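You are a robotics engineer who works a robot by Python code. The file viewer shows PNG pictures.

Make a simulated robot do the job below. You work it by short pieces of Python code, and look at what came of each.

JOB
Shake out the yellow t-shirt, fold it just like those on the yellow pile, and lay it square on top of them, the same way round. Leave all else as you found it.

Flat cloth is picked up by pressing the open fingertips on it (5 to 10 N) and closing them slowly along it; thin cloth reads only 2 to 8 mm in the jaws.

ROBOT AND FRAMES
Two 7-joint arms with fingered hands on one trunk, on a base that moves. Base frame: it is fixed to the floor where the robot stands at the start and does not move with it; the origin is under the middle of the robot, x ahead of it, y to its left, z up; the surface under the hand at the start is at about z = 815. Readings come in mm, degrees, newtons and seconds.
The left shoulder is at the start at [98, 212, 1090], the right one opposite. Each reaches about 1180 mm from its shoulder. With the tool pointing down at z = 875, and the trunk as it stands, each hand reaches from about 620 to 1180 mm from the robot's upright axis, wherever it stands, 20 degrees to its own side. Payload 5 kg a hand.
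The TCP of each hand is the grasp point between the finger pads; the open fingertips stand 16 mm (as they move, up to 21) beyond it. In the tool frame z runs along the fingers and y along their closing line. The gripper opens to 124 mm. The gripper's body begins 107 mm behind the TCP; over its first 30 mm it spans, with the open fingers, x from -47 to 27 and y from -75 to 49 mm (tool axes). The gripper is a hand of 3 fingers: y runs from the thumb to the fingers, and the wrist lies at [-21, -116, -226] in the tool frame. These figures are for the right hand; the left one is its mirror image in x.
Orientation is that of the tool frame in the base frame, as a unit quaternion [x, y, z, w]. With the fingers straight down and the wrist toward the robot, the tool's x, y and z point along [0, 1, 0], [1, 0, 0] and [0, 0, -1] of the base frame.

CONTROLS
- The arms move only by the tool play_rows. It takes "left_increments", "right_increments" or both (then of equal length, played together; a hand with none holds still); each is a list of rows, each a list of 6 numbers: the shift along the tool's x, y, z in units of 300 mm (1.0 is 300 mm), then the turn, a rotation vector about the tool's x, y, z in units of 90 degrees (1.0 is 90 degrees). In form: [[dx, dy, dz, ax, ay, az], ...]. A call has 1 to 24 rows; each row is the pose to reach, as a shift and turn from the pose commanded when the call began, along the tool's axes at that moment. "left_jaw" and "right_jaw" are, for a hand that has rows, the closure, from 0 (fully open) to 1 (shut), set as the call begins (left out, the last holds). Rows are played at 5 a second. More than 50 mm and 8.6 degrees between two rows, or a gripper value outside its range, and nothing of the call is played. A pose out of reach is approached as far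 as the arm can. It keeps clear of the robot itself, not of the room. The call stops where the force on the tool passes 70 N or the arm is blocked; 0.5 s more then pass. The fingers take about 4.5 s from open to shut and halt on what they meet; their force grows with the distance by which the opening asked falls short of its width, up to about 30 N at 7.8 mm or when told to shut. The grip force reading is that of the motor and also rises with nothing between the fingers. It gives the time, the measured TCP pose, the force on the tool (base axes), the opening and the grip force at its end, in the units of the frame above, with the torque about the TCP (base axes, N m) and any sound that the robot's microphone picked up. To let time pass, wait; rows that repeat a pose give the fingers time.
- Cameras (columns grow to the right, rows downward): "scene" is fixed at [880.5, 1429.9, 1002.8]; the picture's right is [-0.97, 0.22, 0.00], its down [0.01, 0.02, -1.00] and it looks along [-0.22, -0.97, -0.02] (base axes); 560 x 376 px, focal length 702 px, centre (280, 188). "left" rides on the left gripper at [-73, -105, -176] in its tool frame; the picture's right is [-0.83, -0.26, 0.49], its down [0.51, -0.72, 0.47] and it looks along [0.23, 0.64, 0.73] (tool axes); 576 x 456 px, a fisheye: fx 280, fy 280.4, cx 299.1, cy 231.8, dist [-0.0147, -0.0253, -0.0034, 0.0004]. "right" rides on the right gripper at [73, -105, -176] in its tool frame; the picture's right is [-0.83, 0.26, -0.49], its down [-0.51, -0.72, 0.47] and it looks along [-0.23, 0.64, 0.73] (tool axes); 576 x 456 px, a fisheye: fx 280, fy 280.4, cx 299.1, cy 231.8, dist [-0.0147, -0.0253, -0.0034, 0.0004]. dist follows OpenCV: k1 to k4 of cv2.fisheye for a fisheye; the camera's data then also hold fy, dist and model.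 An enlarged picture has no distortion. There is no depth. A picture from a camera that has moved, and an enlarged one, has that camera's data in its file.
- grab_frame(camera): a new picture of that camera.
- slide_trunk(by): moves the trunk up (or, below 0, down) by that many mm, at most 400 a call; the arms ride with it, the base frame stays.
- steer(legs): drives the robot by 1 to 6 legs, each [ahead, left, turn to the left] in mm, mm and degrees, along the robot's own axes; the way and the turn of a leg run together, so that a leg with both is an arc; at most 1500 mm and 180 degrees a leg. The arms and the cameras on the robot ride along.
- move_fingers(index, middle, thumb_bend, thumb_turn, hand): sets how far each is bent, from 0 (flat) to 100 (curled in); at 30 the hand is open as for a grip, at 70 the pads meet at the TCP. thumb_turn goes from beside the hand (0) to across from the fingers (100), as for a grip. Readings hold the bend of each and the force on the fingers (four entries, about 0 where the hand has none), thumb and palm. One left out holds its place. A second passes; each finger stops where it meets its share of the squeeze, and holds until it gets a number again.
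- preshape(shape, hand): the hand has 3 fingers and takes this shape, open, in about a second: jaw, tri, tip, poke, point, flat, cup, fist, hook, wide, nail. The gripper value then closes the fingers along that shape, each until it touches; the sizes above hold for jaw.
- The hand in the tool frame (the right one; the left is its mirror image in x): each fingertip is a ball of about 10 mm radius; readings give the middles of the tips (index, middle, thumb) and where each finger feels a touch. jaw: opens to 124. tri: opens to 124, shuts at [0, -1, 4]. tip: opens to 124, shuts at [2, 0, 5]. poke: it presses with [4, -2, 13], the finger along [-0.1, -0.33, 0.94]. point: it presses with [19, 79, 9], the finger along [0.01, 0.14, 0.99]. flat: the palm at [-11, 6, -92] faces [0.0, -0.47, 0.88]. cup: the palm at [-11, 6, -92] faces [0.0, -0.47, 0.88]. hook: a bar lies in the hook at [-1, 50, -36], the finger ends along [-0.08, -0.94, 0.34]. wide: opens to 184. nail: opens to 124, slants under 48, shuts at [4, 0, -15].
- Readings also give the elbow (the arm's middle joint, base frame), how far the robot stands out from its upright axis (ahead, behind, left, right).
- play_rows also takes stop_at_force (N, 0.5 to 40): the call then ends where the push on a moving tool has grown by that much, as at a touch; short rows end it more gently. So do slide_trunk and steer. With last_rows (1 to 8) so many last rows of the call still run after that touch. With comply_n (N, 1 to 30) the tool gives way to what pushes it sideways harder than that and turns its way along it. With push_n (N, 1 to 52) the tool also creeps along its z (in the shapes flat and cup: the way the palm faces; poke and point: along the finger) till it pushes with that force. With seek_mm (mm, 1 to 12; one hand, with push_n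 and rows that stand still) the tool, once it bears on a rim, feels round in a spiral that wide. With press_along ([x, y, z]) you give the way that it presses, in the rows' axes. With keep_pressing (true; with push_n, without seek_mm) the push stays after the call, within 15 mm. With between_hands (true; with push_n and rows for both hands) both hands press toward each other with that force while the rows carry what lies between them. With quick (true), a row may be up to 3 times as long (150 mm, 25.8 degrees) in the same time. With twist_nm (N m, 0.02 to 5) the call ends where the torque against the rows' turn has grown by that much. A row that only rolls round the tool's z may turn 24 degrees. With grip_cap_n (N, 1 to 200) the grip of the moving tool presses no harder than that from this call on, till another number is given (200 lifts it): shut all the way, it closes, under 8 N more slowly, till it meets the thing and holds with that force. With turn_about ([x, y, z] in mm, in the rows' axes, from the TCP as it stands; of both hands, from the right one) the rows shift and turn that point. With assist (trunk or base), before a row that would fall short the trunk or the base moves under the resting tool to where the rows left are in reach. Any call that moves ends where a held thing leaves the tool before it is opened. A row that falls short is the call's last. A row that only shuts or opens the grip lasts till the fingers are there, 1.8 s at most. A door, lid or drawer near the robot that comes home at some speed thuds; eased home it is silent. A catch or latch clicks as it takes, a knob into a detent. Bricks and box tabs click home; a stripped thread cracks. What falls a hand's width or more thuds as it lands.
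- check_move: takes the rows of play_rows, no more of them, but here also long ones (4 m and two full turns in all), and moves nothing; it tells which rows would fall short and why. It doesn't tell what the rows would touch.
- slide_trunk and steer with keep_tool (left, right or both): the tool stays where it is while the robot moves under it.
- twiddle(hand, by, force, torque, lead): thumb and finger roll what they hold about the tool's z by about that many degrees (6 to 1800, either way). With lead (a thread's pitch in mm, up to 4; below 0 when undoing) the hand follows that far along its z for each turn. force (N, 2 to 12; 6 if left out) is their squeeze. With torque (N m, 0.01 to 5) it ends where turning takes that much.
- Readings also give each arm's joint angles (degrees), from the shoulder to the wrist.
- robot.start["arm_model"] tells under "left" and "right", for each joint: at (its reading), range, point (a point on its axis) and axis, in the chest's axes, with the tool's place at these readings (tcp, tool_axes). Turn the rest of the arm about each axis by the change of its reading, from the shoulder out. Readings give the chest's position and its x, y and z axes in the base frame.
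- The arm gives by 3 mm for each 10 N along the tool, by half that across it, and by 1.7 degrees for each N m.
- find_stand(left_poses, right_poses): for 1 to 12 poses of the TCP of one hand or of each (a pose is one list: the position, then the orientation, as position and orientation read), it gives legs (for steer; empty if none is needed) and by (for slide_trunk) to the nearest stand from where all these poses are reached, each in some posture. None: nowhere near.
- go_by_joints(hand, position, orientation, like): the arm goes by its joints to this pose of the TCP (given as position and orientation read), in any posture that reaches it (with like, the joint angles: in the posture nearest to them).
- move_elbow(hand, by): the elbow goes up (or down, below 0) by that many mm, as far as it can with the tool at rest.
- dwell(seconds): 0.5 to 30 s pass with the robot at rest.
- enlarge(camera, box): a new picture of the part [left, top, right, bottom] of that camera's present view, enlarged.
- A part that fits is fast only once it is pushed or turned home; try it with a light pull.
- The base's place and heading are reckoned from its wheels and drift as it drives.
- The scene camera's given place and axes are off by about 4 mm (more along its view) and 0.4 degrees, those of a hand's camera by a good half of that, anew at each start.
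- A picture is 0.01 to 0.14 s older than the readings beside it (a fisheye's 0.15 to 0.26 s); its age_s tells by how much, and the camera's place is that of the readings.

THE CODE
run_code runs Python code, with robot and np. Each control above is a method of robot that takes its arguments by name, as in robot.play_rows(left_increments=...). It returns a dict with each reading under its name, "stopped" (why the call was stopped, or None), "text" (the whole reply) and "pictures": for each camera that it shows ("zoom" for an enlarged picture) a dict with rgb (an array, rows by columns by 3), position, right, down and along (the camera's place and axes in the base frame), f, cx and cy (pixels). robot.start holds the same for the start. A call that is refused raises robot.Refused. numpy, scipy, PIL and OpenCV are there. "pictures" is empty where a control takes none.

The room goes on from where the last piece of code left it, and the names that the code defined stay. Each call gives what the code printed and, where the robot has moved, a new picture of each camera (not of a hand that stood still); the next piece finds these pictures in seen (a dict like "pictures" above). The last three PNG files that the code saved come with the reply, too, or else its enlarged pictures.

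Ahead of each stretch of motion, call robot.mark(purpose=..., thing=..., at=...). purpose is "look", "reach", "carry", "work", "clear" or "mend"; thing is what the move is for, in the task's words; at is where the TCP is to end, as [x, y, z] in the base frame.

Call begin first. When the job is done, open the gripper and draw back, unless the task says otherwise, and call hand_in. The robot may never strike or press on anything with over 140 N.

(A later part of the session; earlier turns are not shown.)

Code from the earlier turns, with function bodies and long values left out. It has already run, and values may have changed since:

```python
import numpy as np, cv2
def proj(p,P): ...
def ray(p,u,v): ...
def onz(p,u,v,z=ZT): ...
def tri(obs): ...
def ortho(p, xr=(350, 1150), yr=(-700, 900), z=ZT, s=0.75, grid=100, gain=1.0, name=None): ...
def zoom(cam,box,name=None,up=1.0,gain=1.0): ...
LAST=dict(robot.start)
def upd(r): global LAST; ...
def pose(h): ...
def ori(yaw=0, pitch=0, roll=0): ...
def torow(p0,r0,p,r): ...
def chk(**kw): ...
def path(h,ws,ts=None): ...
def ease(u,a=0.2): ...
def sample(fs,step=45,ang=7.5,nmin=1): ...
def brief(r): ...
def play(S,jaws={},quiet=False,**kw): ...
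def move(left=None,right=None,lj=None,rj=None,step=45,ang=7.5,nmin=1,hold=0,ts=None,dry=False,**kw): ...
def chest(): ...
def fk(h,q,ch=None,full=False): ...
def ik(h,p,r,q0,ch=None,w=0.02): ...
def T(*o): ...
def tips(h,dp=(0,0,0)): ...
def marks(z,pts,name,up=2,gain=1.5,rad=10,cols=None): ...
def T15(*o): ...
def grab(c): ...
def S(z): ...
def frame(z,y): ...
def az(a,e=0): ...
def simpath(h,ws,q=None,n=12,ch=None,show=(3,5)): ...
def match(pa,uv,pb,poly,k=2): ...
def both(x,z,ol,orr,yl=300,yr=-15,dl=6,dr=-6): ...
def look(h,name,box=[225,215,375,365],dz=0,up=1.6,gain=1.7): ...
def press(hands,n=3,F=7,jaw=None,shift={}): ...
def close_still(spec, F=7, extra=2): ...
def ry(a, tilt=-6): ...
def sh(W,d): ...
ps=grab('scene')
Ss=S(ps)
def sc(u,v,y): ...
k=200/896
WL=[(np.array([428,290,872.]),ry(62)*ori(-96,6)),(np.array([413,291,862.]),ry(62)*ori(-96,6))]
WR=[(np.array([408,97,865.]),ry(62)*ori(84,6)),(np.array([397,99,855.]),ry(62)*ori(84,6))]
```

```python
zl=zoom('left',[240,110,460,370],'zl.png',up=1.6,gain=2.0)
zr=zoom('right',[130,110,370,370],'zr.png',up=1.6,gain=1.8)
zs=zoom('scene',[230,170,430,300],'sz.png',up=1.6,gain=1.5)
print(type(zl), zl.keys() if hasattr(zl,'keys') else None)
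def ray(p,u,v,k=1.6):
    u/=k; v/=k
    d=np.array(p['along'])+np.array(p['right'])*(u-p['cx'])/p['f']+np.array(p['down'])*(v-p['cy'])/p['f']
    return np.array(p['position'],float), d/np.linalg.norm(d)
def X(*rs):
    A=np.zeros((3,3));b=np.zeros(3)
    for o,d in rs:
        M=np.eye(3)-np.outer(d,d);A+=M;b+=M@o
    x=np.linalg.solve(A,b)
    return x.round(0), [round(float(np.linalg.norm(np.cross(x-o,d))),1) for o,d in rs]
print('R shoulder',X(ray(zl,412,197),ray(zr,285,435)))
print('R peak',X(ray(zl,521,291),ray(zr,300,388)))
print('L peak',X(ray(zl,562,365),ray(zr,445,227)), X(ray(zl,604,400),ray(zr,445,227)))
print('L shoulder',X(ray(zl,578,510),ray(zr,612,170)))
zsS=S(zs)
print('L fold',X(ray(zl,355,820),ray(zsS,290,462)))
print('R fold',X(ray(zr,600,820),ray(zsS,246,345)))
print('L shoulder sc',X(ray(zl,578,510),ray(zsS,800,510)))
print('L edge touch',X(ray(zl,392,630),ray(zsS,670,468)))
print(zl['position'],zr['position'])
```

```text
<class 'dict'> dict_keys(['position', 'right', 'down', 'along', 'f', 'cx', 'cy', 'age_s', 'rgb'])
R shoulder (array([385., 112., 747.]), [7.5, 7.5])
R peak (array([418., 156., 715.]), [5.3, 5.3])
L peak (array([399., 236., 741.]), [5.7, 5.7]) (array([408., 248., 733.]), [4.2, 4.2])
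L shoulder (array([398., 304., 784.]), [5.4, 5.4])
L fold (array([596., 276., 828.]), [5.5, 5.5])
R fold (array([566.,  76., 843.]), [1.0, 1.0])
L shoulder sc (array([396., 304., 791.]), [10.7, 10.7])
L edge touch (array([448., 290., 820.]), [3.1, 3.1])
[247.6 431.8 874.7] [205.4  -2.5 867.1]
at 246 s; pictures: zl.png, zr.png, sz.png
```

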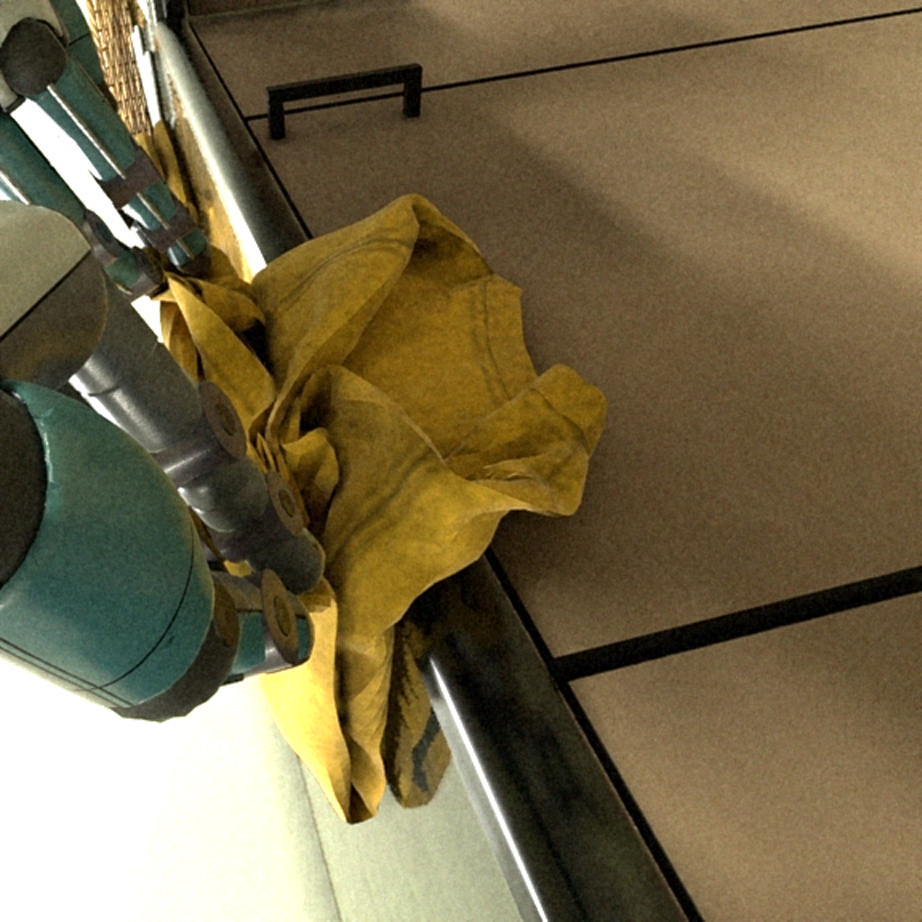

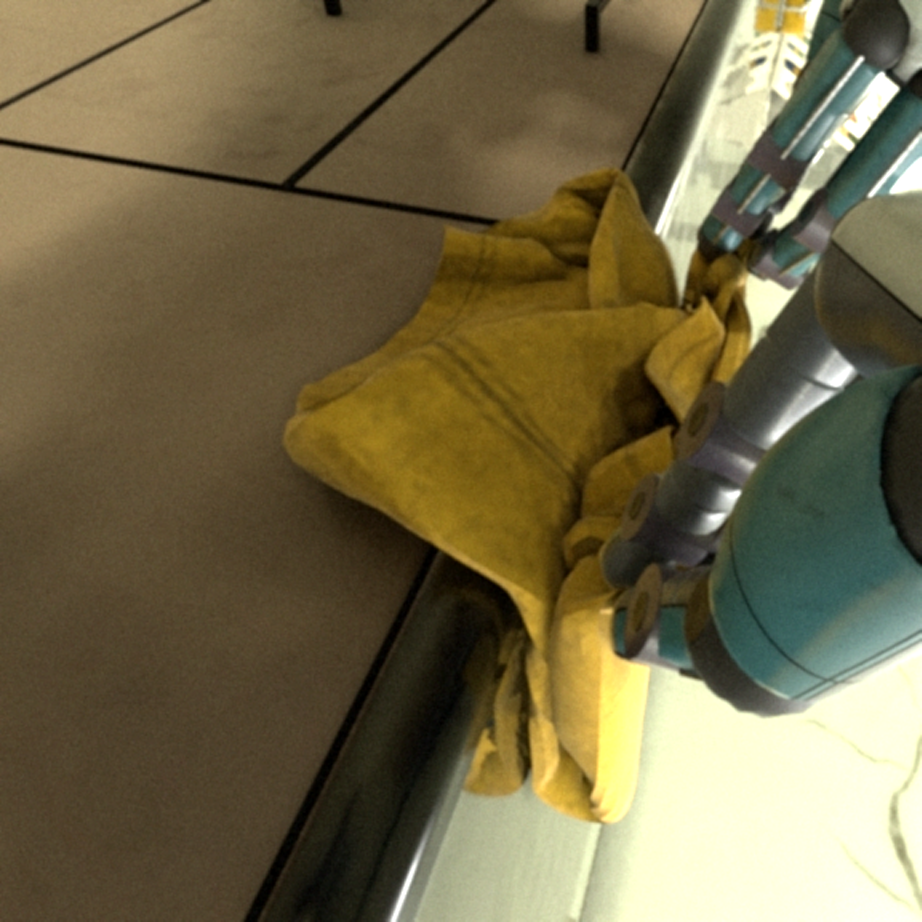

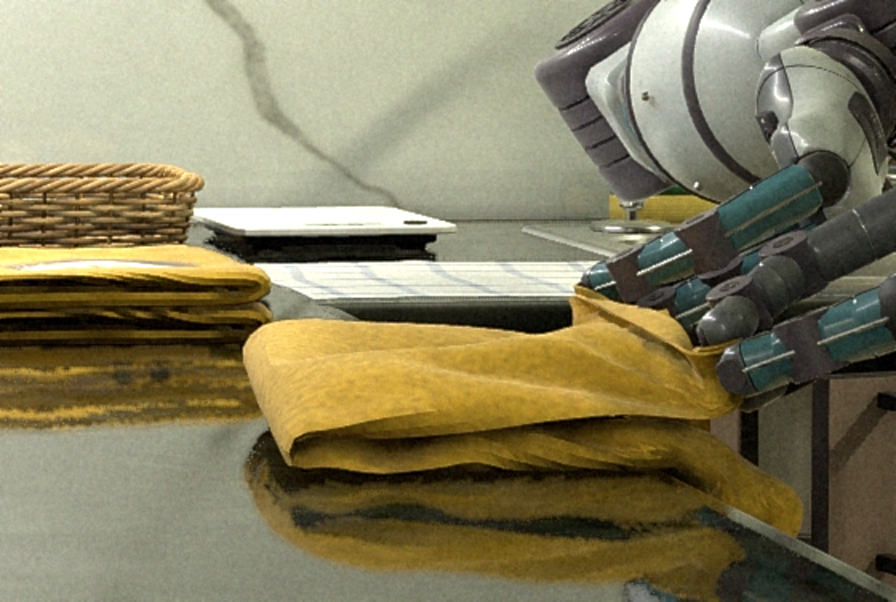

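```python
def pair(x,yc,z,a,dx=10,w=190,dz=7):
    return (np.array([x+dx/2,yc+w/2,z+dz]),ry(a,-3)*ori(-95,6)),(np.array([x-dx/2,yc-w/2,z]),ry(a,-3)*ori(87,6))
P=[pair(455,193,912,53,16),pair(545,190,958,41,14),pair(650,188,962,30,8),pair(735,186,942,21,2),pair(785,185,922,16,-4)]
WL=[p[0] for p in P]; WR=[p[1] for p in P]
simpath('left',WL,n=8); simpath('right',WR,n=8)
move(left=WL,right=WR,step=26,dry=True)
```

```text
   [445. 289. 904.] [ 37  64 -12 131  81 -39 -82] 0.0 [[-49, 706, 960], [294, 438, 1043]]
   [485. 287. 935.] [ 52  59 -17 126  83 -52 -76] 0.0 [[15, 686, 948], [348, 432, 1093]]
   [532. 286. 961.] [ 64  54 -22 117  86 -62 -74] 0.0 [[82, 657, 945], [413, 430, 1133]]
   [582. 284. 967.] [ 73  48 -25 107  87 -70 -73] 0.0 [[140, 623, 946], [480, 428, 1151]]
   [634. 283. 969.] [ 81  42 -29  95  87 -76 -75] 0.0 [[192, 589, 960], [551, 426, 1162]]
   [686. 282. 965.] [ 88  37 -33  82  88 -81 -77] 0.0 [[239, 554, 985], [621, 424, 1166]]
   [735. 281. 949.] [ 94  31 -35  66  88 -85 -82] 0.0 [[282, 507, 1008], [691, 422, 1157]]
   [783. 280. 929.] [102  23 -37  46  87 -88 -89] 0.0 [[324, 450, 1050], [757, 420, 1140]]
   [431.  98. 898.] [ 91  47 -79 137  16 -51  -7] 0.0 [[200, -466, 999], [259, -29, 1036]]
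   [473.  97. 931.] [ 99  46 -78 131  34 -48 -11] 0.0 [[224, -465, 1046], [319, -34, 1086]]
   [523.  95. 955.] [105  44 -78 122  51 -46 -18] 0.0 [[246, -454, 1080], [387, -36, 1126]]
   [576.  94. 960.] [108  42 -77 112  65 -45 -27] 0.0 [[265, -434, 1093], [458, -38, 1142]]
   [631.  93. 962.] [109  37 -76 100  78 -47 -38] 0.0 [[286, -406, 1096], [530, -40, 1154]]
   [684.  92. 957.] [109  32 -74  87  88 -51 -48] 0.0 [[309, -368, 1093], [602, -43, 1157]]
   [736.  91. 941.] [109  25 -71  72  95 -56 -57] 0.0 [[331, -319, 1089], [674, -45, 1147]]
   [787.  90. 922.] [110  17 -69  53 100 -62 -67] 0.0 [[352, -253, 1092], [742, -47, 1132]]
22 rows: every row is in reach
left fingertips at the last pose, as now bent (base frame): [[775.0, 274.0, 920.0], [798.0, 275.0, 929.0], [787.0, 289.0, 923.0]]
right fingertips at the last pose, as now bent (base frame): [[780.0, 95.0, 915.0], [802.0, 91.0, 924.0], [788.0, 79.0, 917.0]]
at 249 s; pictures: scene
```

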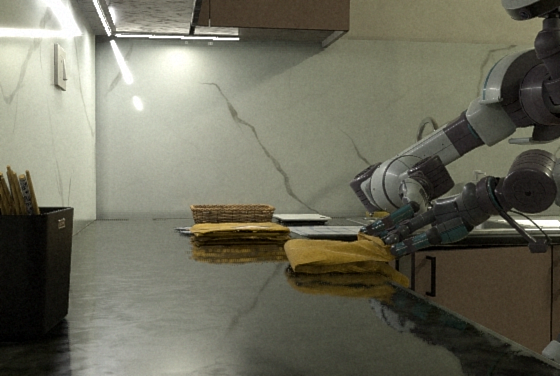

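```python
P=[pair(460,193,900,53,16),pair(550,190,938,41,14),pair(650,188,946,30,8),pair(725,186,936,22,2),pair(775,185,920,17,-4)]
WL=[p[0] for p in P]; WR=[p[1] for p in P]
robot.mark(purpose='mend',thing='yellow t-shirt: open the half fold and draw it back from the edge',at=[777,90,920])
r=move(left=WL,right=WR,step=36)
print(LAST['left_fingertips'],LAST['right_fingertips'])
zoom('scene',[130,170,430,310],'sz.png',up=1.6,gain=1.5)
pl=grab('left'); pr=grab('right')
a=ortho(pl,xr=(350,850),yr=(0,350),z=825,s=2,grid=50,gain=1.4,name='ol.png')
b=ortho(pr,xr=(350,850),yr=(0,350),z=825,s=2,grid=50,gain=1.4,name='or.png')
```

```text
t 252.0 stopped None
 left p[772.9, 278.6, 926.2] F[0.1, -0.3, 0.0] gap 0.0 grip 30.1 ff[0.1, 0.1, 0.0, 0.0, 0.1, 0.0] j[100, 25, -37, 50, 87, -87, -88] el[315, 464, 1036]
 right p[776.7, 90.4, 919.5] F[-0.5, -0.1, -0.5] gap 0.0 grip 29.9 ff[0.1, 0.0, 0.0, 0.0, 0.1, 0.0] j[112, 20, -76, 57, 105, -57, -66] el[349, -275, 1106] 
 [-190.5, 67.7, -0.1] [-124.0, 68.9, 1185.0] ["left joints allow a turn about the tool's z of: [40.0, -190.0]", "right joints allow a turn about the tool's z of: [210.0, -40.0]", 'stops so far: 1']
[[-9.8, 5.1, 5.5], [15.2, 2.2, 2.8], [2.1, -11.9, 4.3]] [[9.1, 1.8, 5.0], [-15.6, 1.5, 1.4], [-1.4, -12.8, 3.8]]
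at 253 s; pictures: scene, right, left, sz.png, ol.png, or.png
```

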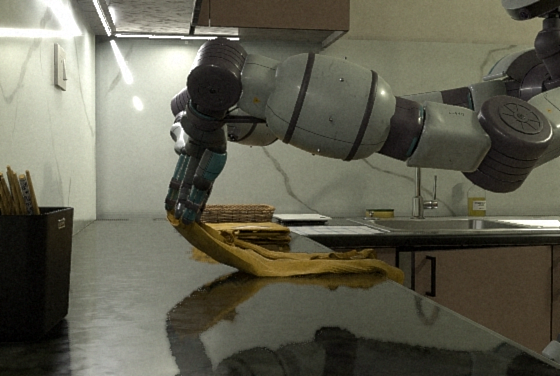

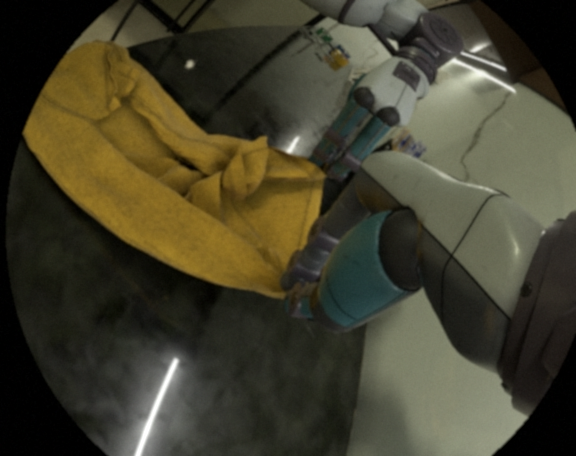

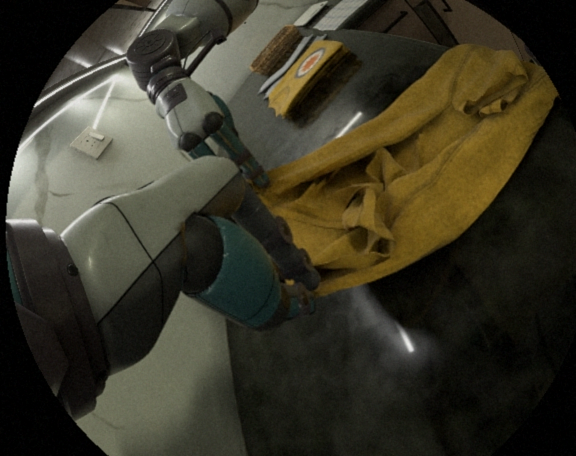

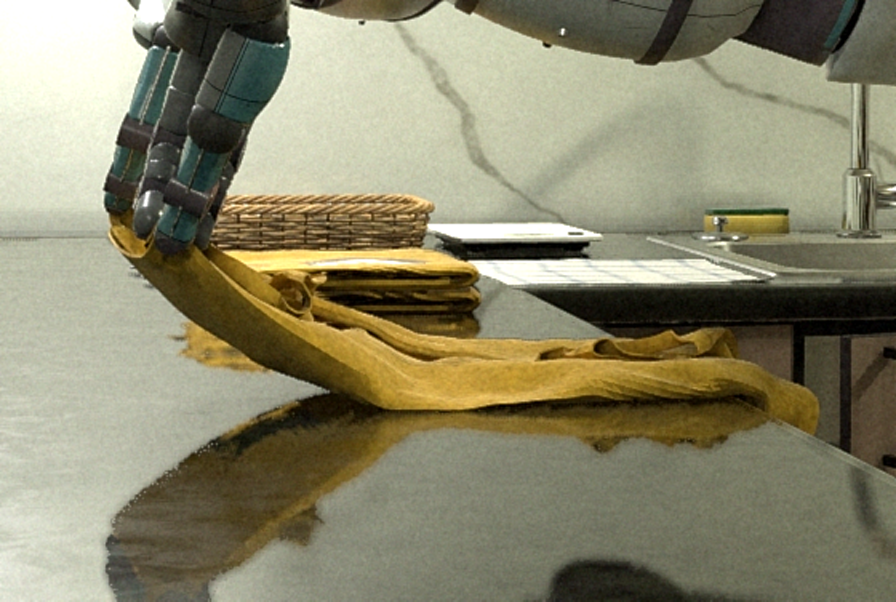

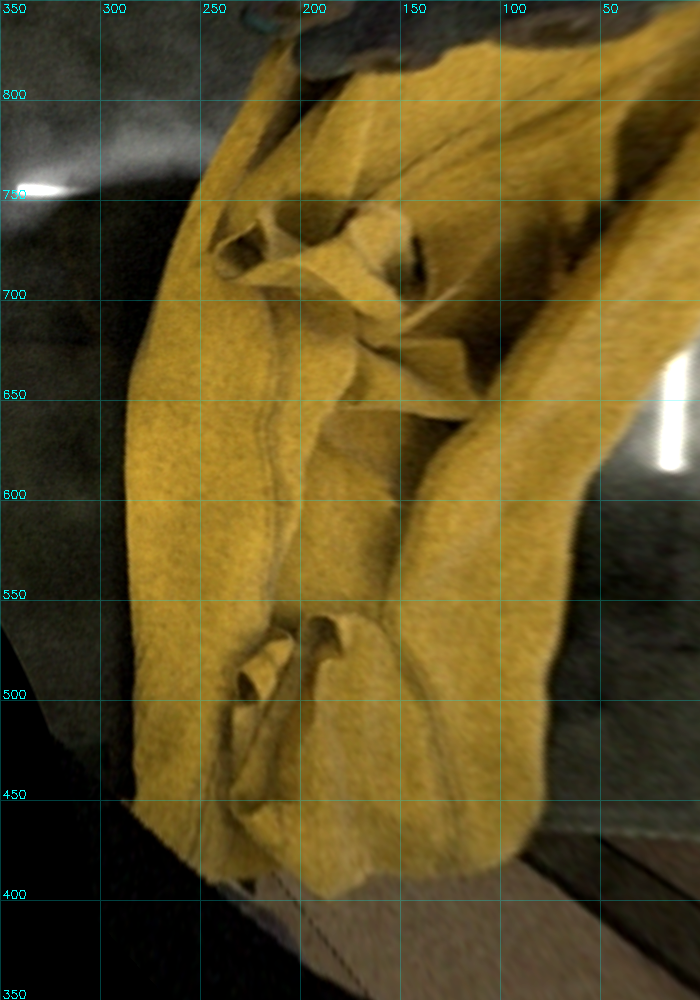

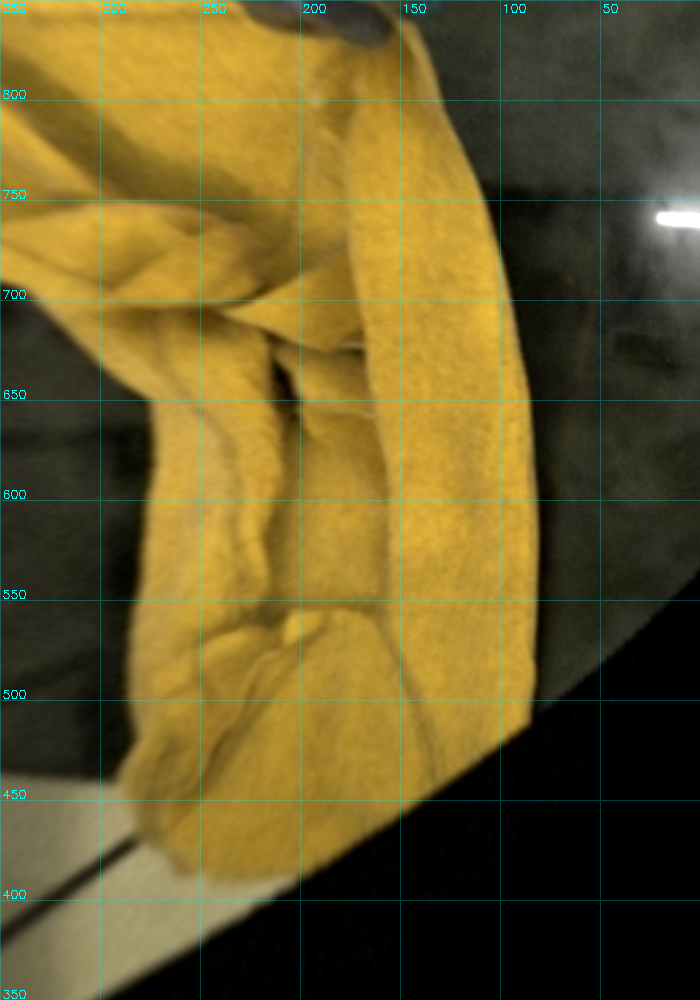

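```python
zl=zoom('left',[250,110,450,310],'zl.png',up=1.7,gain=1.7)
zr=zoom('right',[140,110,340,310],'zr.png',up=1.7,gain=1.4)
zs=zoom('scene',[160,195,280,285],'sz.png',up=1.6,gain=1.5)
```

```text
at 253 s; pictures: zl.png, zr.png, sz.png
```

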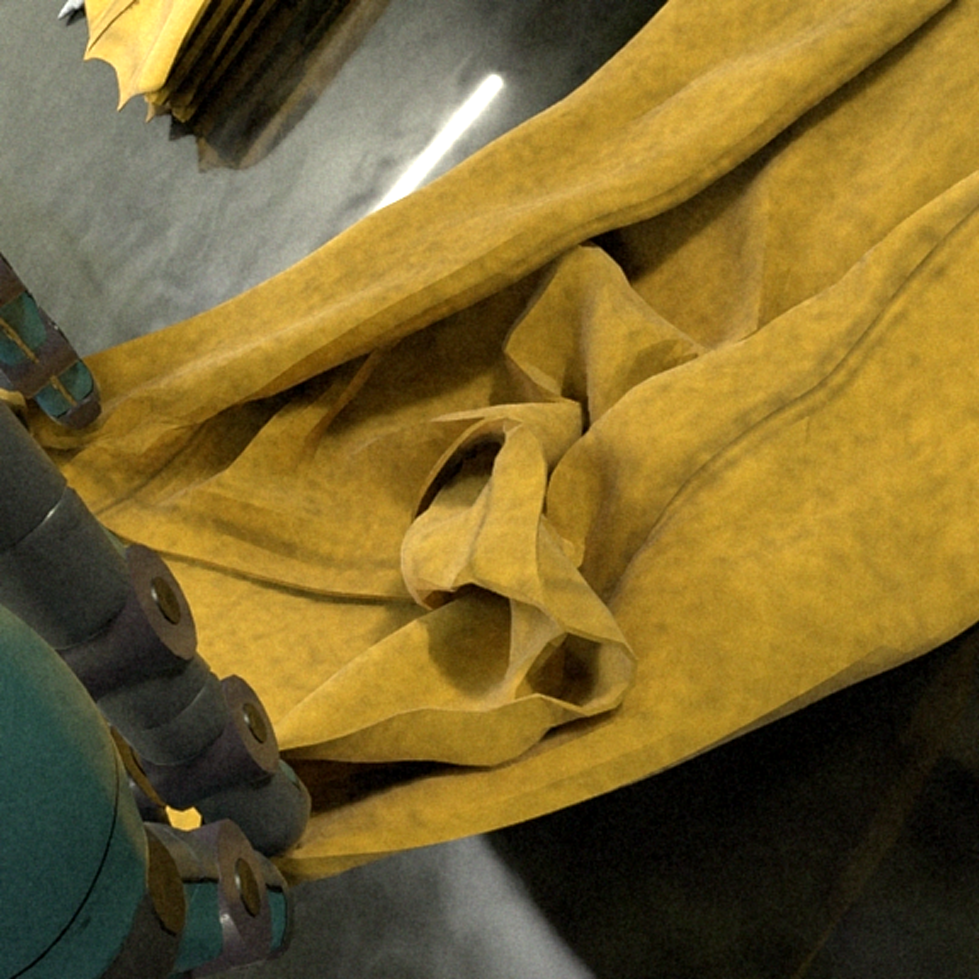

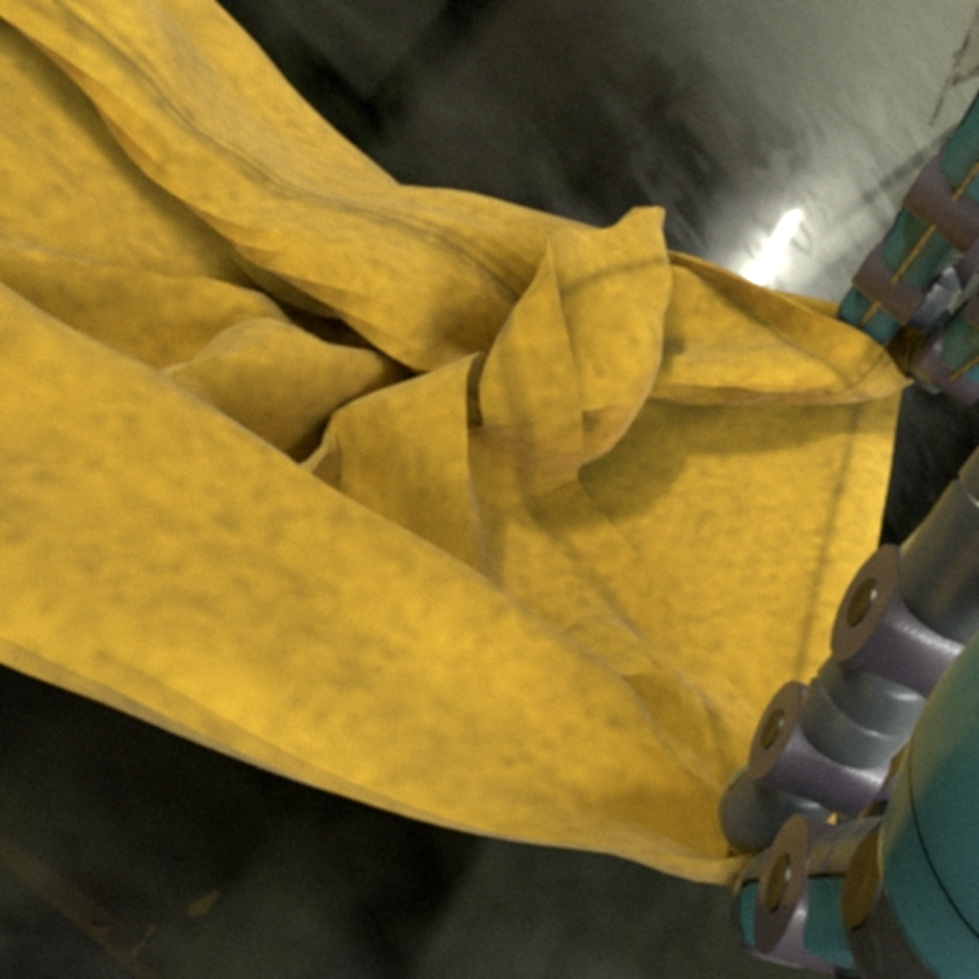

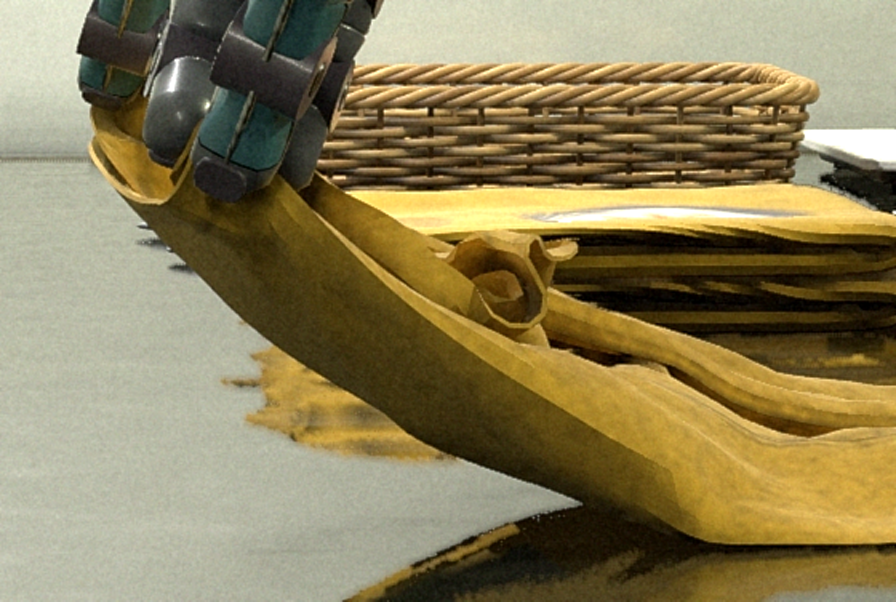

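```python
WL=[(np.array([806,279,890.]),ry(22,-3)*ori(-93,6)),(np.array([828,279,849.]),ry(27,-3)*ori(-90,6))]
WR=[(np.array([810,90,883.]),ry(21,-3)*ori(87,6)),(np.array([832,90,841.]),ry(25,-3)*ori(86,6))]
simpath('left',WL,n=3); simpath('right',WR,n=3)
move(left=WL,right=WR,step=22,dry=True)
robot.mark(purpose='mend',thing='yellow t-shirt: lay the hem down to straighten the left flap',at=[832,90,841])
r=move(left=WL,right=WR,step=22)
zoom('scene',[130,170,430,310],'sz.png',up=1.6,gain=1.5)
pl=grab('left'); pr=grab('right')
a=ortho(pl,xr=(450,900),yr=(0,350),z=828,s=2,grid=50,gain=1.4,name='ol.png')
b=ortho(pr,xr=(450,900),yr=(0,350),z=828,s=2,grid=50,gain=1.4,name='or.png')
```

```text
[796. 279. 903.] [ 99  24 -37  47  86 -83 -92] 0.0 [[317, 454, 1031], [752, 420, 1110]]
   [814. 279. 878.] [ 98  23 -36  45  86 -78 -95] 0.0 [[316, 448, 1020], [754, 422, 1080]]
   [828. 279. 849.] [ 96  23 -36  44  86 -73 -99] 0.0 [[311, 444, 1004], [752, 423, 1044]]
   [800.  90. 896.] [111  18 -75  52 105 -55 -71] 0.0 [[352, -257, 1095], [741, -46, 1103]]
   [818.  90. 870.] [109  16 -75  49 105 -53 -75] 0.0 [[353, -243, 1082], [749, -45, 1075]]
   [832.  90. 841.] [107  15 -75  46 105 -49 -79] 0.0 [[351, -232, 1066], [752, -45, 1041]]
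6 rows: every row is in reach
left fingertips at the last pose, as now bent (base frame): [[822.0, 273.0, 839.0], [843.0, 277.0, 853.0], [832.0, 290.0, 844.0]]
right fingertips at the last pose, as now bent (base frame): [[826.0, 93.0, 833.0], [848.0, 91.0, 846.0], [835.0, 79.0, 837.0]]
t 254.3 stopped None
 left p[827.7, 279.1, 849.2] F[0.5, 0.0, 0.4] gap 0.0 grip 30.8 ff[0.0, 0.0, 0.1, 0.0, 0.1, 0.1] j[95, 22, -35, 45, 85, -73, -98] el[310, 444, 1001]
 right p[831.6, 90.5, 841.3] F[-0.4, -0.1, 0.2] gap 0.0 grip 30.1 ff[0.1, 0.0, 0.0, 0.0, 0.1, 0.0] j[107, 15, -74, 46, 104, -50, -80] el[351, -231, 1065] 
 [-190.4, 67.7, -0.1] [-124.1, 68.9, 1185.0] ["left joints allow a turn about the tool's z of: [30.0, -240.0]", "right joints allow a turn about the tool's z of: [30.0, -20.0]", 'stops so far: 1']
at 255 s; pictures: scene, right, left, sz.png, ol.png, or.png
```

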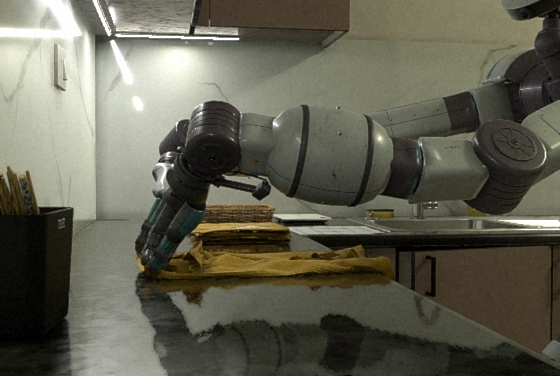

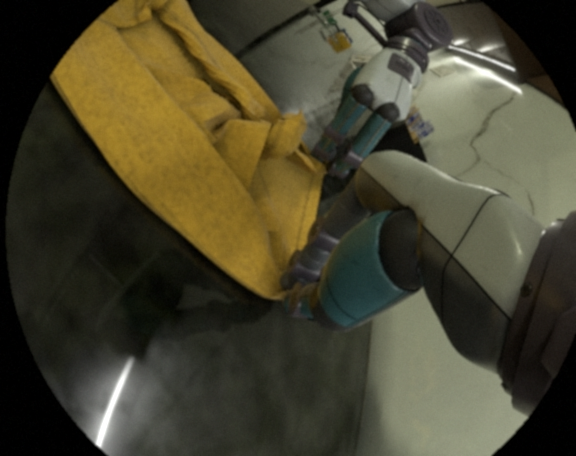

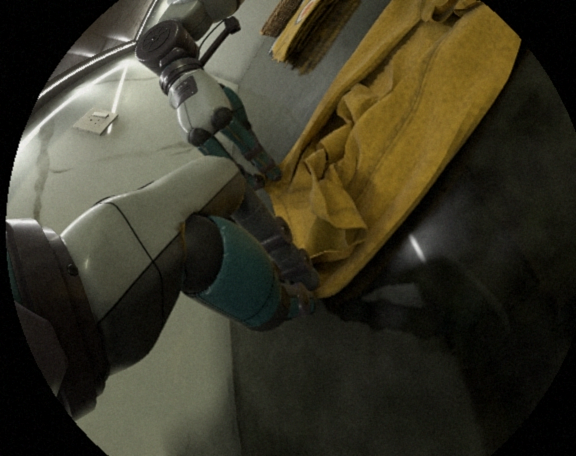

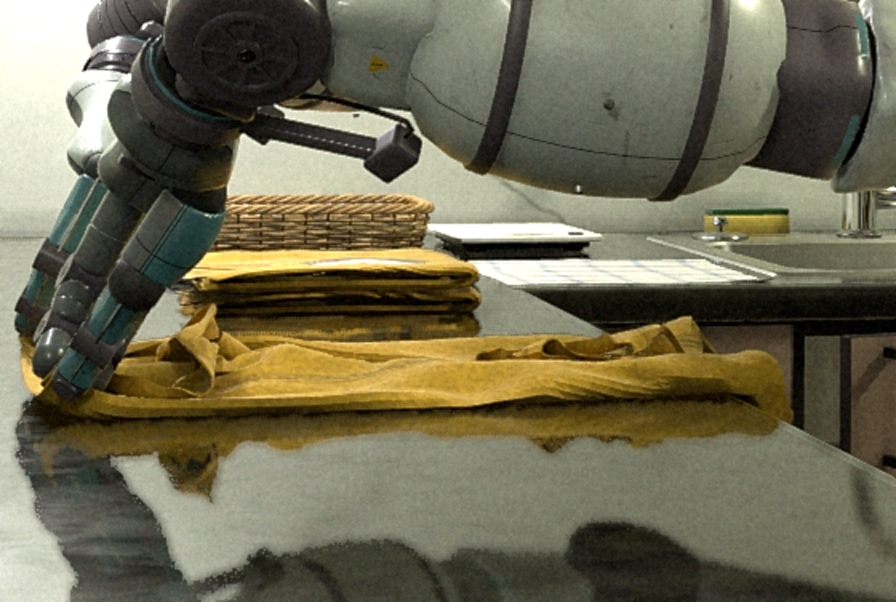

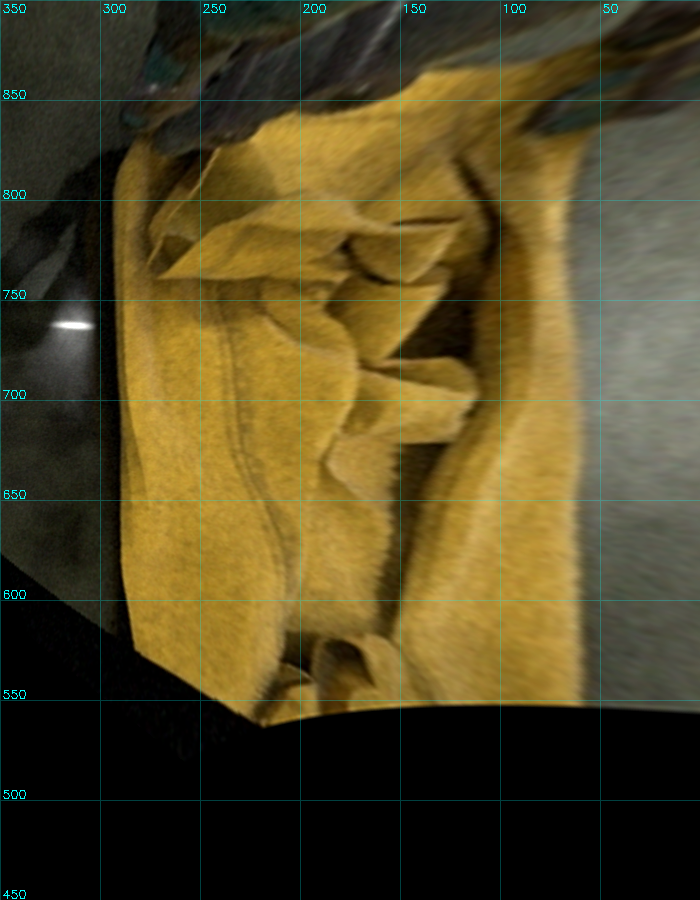

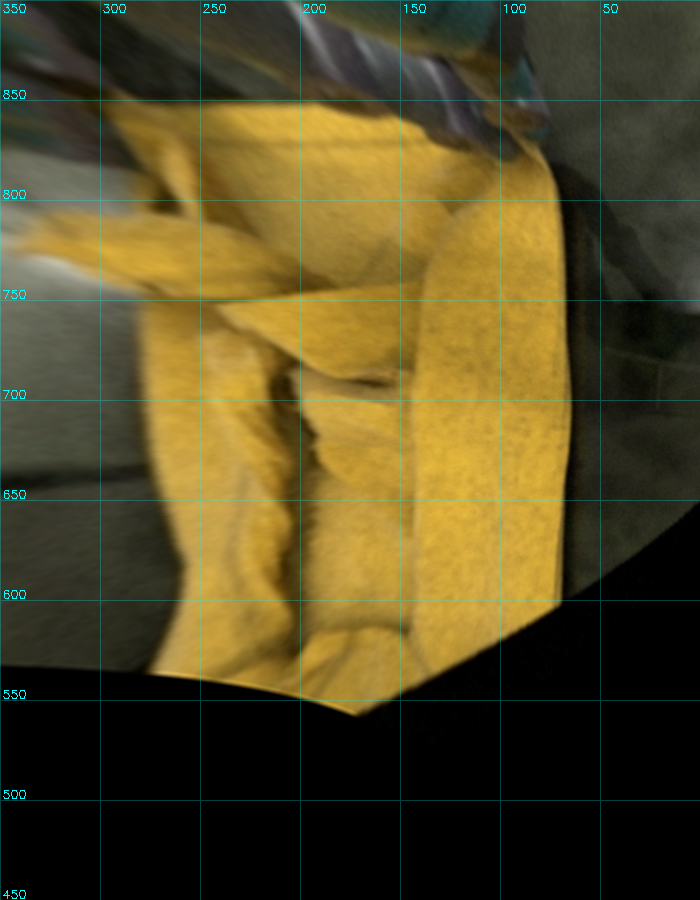

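```python
robot.mark(purpose='mend',thing='yellow t-shirt: narrow the hem and let go',at=[830,104,842])
r=move(left=[(np.array([828,264,849.]),ry(27,-3)*ori(-90,6))],right=[(np.array([831,104,841.]),ry(25,-3)*ori(86,6))],nmin=2,quiet=True)
r=move(left=[(np.array([828,264,850.]),ry(27,-3)*ori(-90,6))],right=[(np.array([831,104,842.]),ry(25,-3)*ori(86,6))],lj=0.78,rj=0.78,nmin=2,hold=3,quiet=True)
WL=[(np.array([822,266,895.]),ry(25,-3)*ori(-85,6)),(np.array([775,245,935.]),ry(8,-3)*ori(-35,0))]
WR=[(np.array([826,98,890.]),ry(24,-3)*ori(84,6)),(np.array([800,40,940.]),ry(10,-3)*ori(55,0))]
simpath('left',WL,n=3); simpath('right',WR,n=3)
robot.mark(purpose='reach',thing='yellow t-shirt: slumped hem corner of the left flap',at=[775,245,935])
r=move(left=WL,right=WR,lj=0.65,step=25)
pl=grab('left'); pr=grab('right')
a=ortho(pl,xr=(450,900),yr=(0,350),z=828,s=2,grid=50,gain=1.4,name='ol.png')
b=ortho(pr,xr=(450,900),yr=(0,350),z=828,s=2,grid=50,gain=1.4,name='or.png')
zoom('scene',[130,220,280,300],'sz.png',up=1.6,gain=1.5)
```

```text
[812. 265. 913.] [ 94  26 -34  59  78 -69 -68] 0.0 [[296, 471, 995], [718, 399, 1108]]
   [794. 260. 930.] [ 92  28 -35  69  66 -68 -39] 0.0 [[284, 484, 984], [686, 370, 1132]]
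   [775. 245. 935.] [ 89  25 -30  76  50 -74 -13] 0.0 [[282, 463, 961], [662, 331, 1146]]
   [822.  92. 905.] [110  17 -73  53  97 -50 -62] 0.0 [[352, -254, 1090], [739, -39, 1107]]
   [812.  70. 931.] [112  21 -75  58  91 -51 -41] 0.0 [[348, -279, 1108], [725, -48, 1138]]
   [800.  40. 940.] [114  24 -78  63  86 -53 -23] 0.0 [[341, -305, 1122], [713, -65, 1155]]
t 260.1 stopped None
 left p[775.0, 244.6, 935.7] F[0.3, 0.2, 0.3] gap 40.5 grip 0.2 ff[0.0, 0.0, 0.1, 0.0, 0.0, 0.0] j[93, 30, -40, 76, 57, -69, -8] el[281, 497, 992]
 right p[800.0, 39.2, 940.0] F[-0.1, -0.1, -0.1] gap 28.0 grip 0.0 ff[0.0, 0.0, 0.0, 0.1, 0.0, 0.1] j[118, 24, -85, 63, 92, -48, -23] el[342, -310, 1147] 
 [-190.4, 67.8, -0.1] [-123.9, 68.9, 1185.0] ["left joints allow a turn about the tool's z of: [80.0, -110.0]", "right joints allow a turn about the tool's z of: [150.0, -50.0]", 'stops so far: 1']
at 260 s; pictures: scene, right, left, ol.png, or.png, sz.png
```

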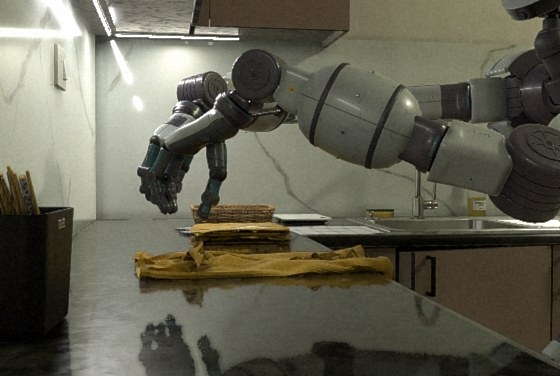

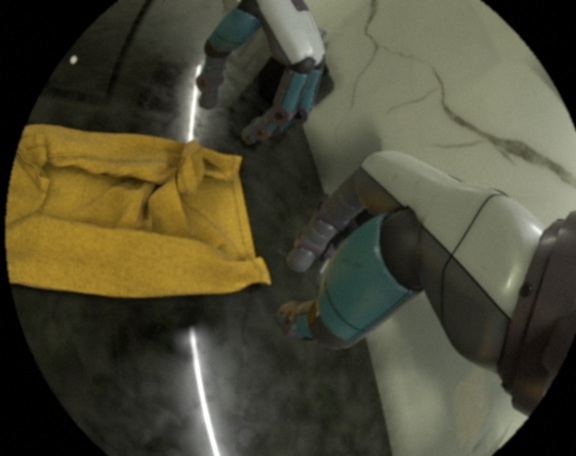

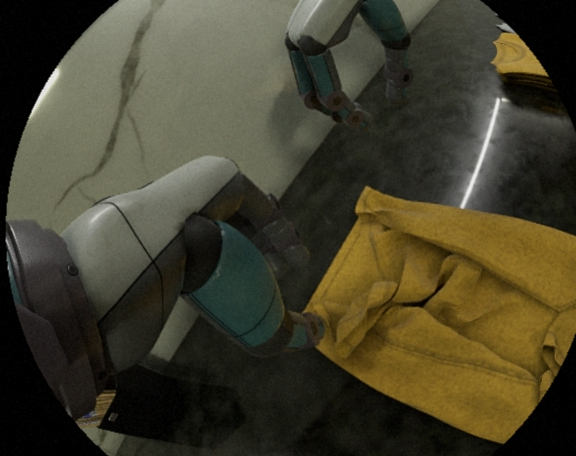

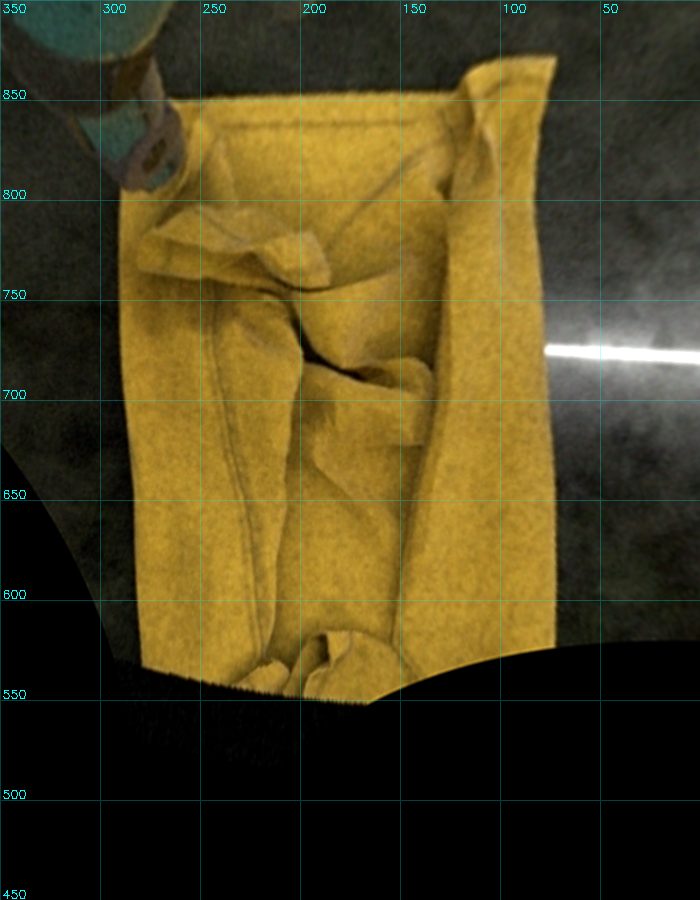

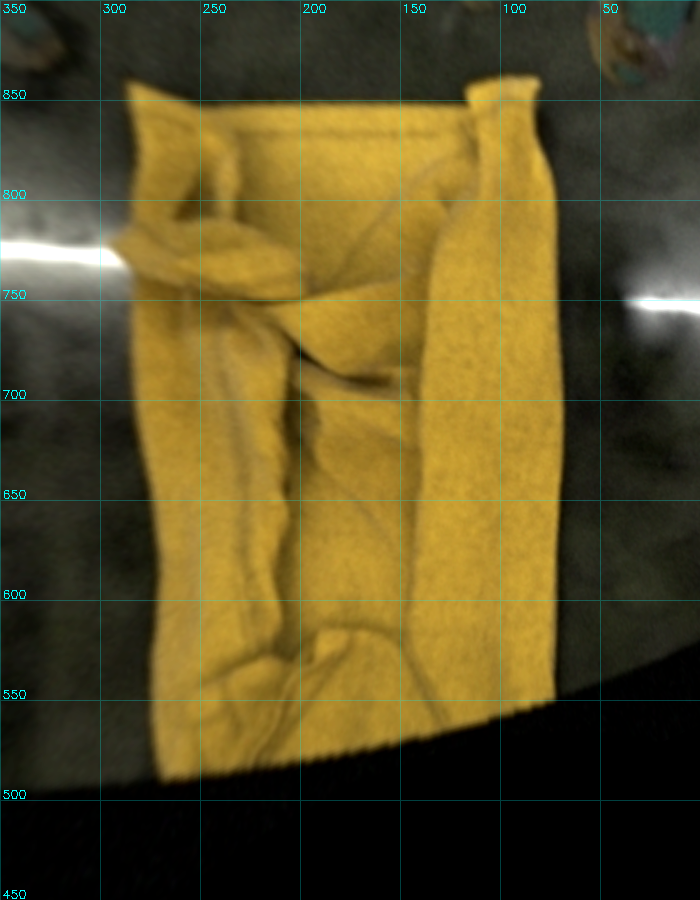

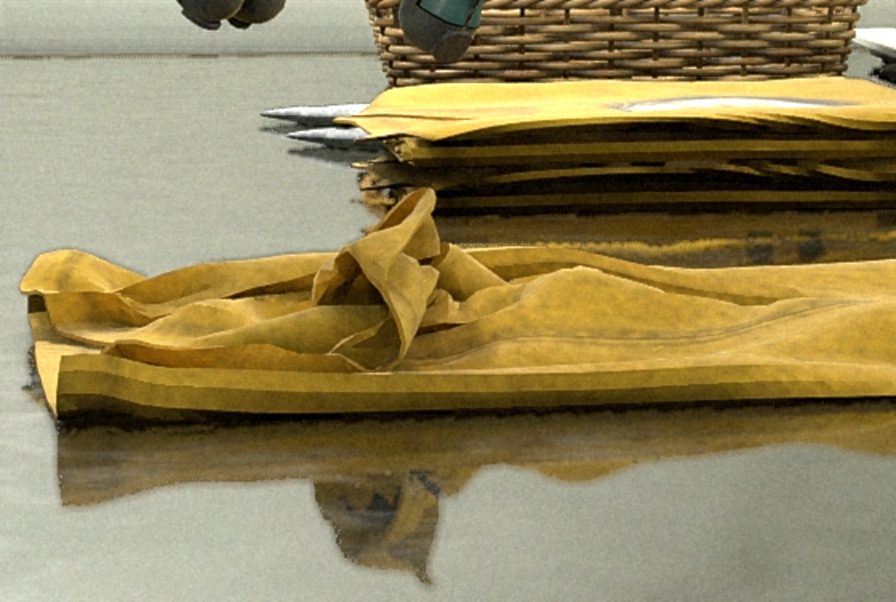

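```python
zl=zoom('left',[310,230,470,390],'zl.png',up=1.7,gain=1.7)
zr=zoom('right',[130,115,260,245],'zr.png',up=1.7,gain=1.4)
zs=zoom('scene',[150,230,230,290],'sz.png',up=1.6,gain=1.5)
```

```text
at 260 s; pictures: zl.png, zr.png, sz.png
```

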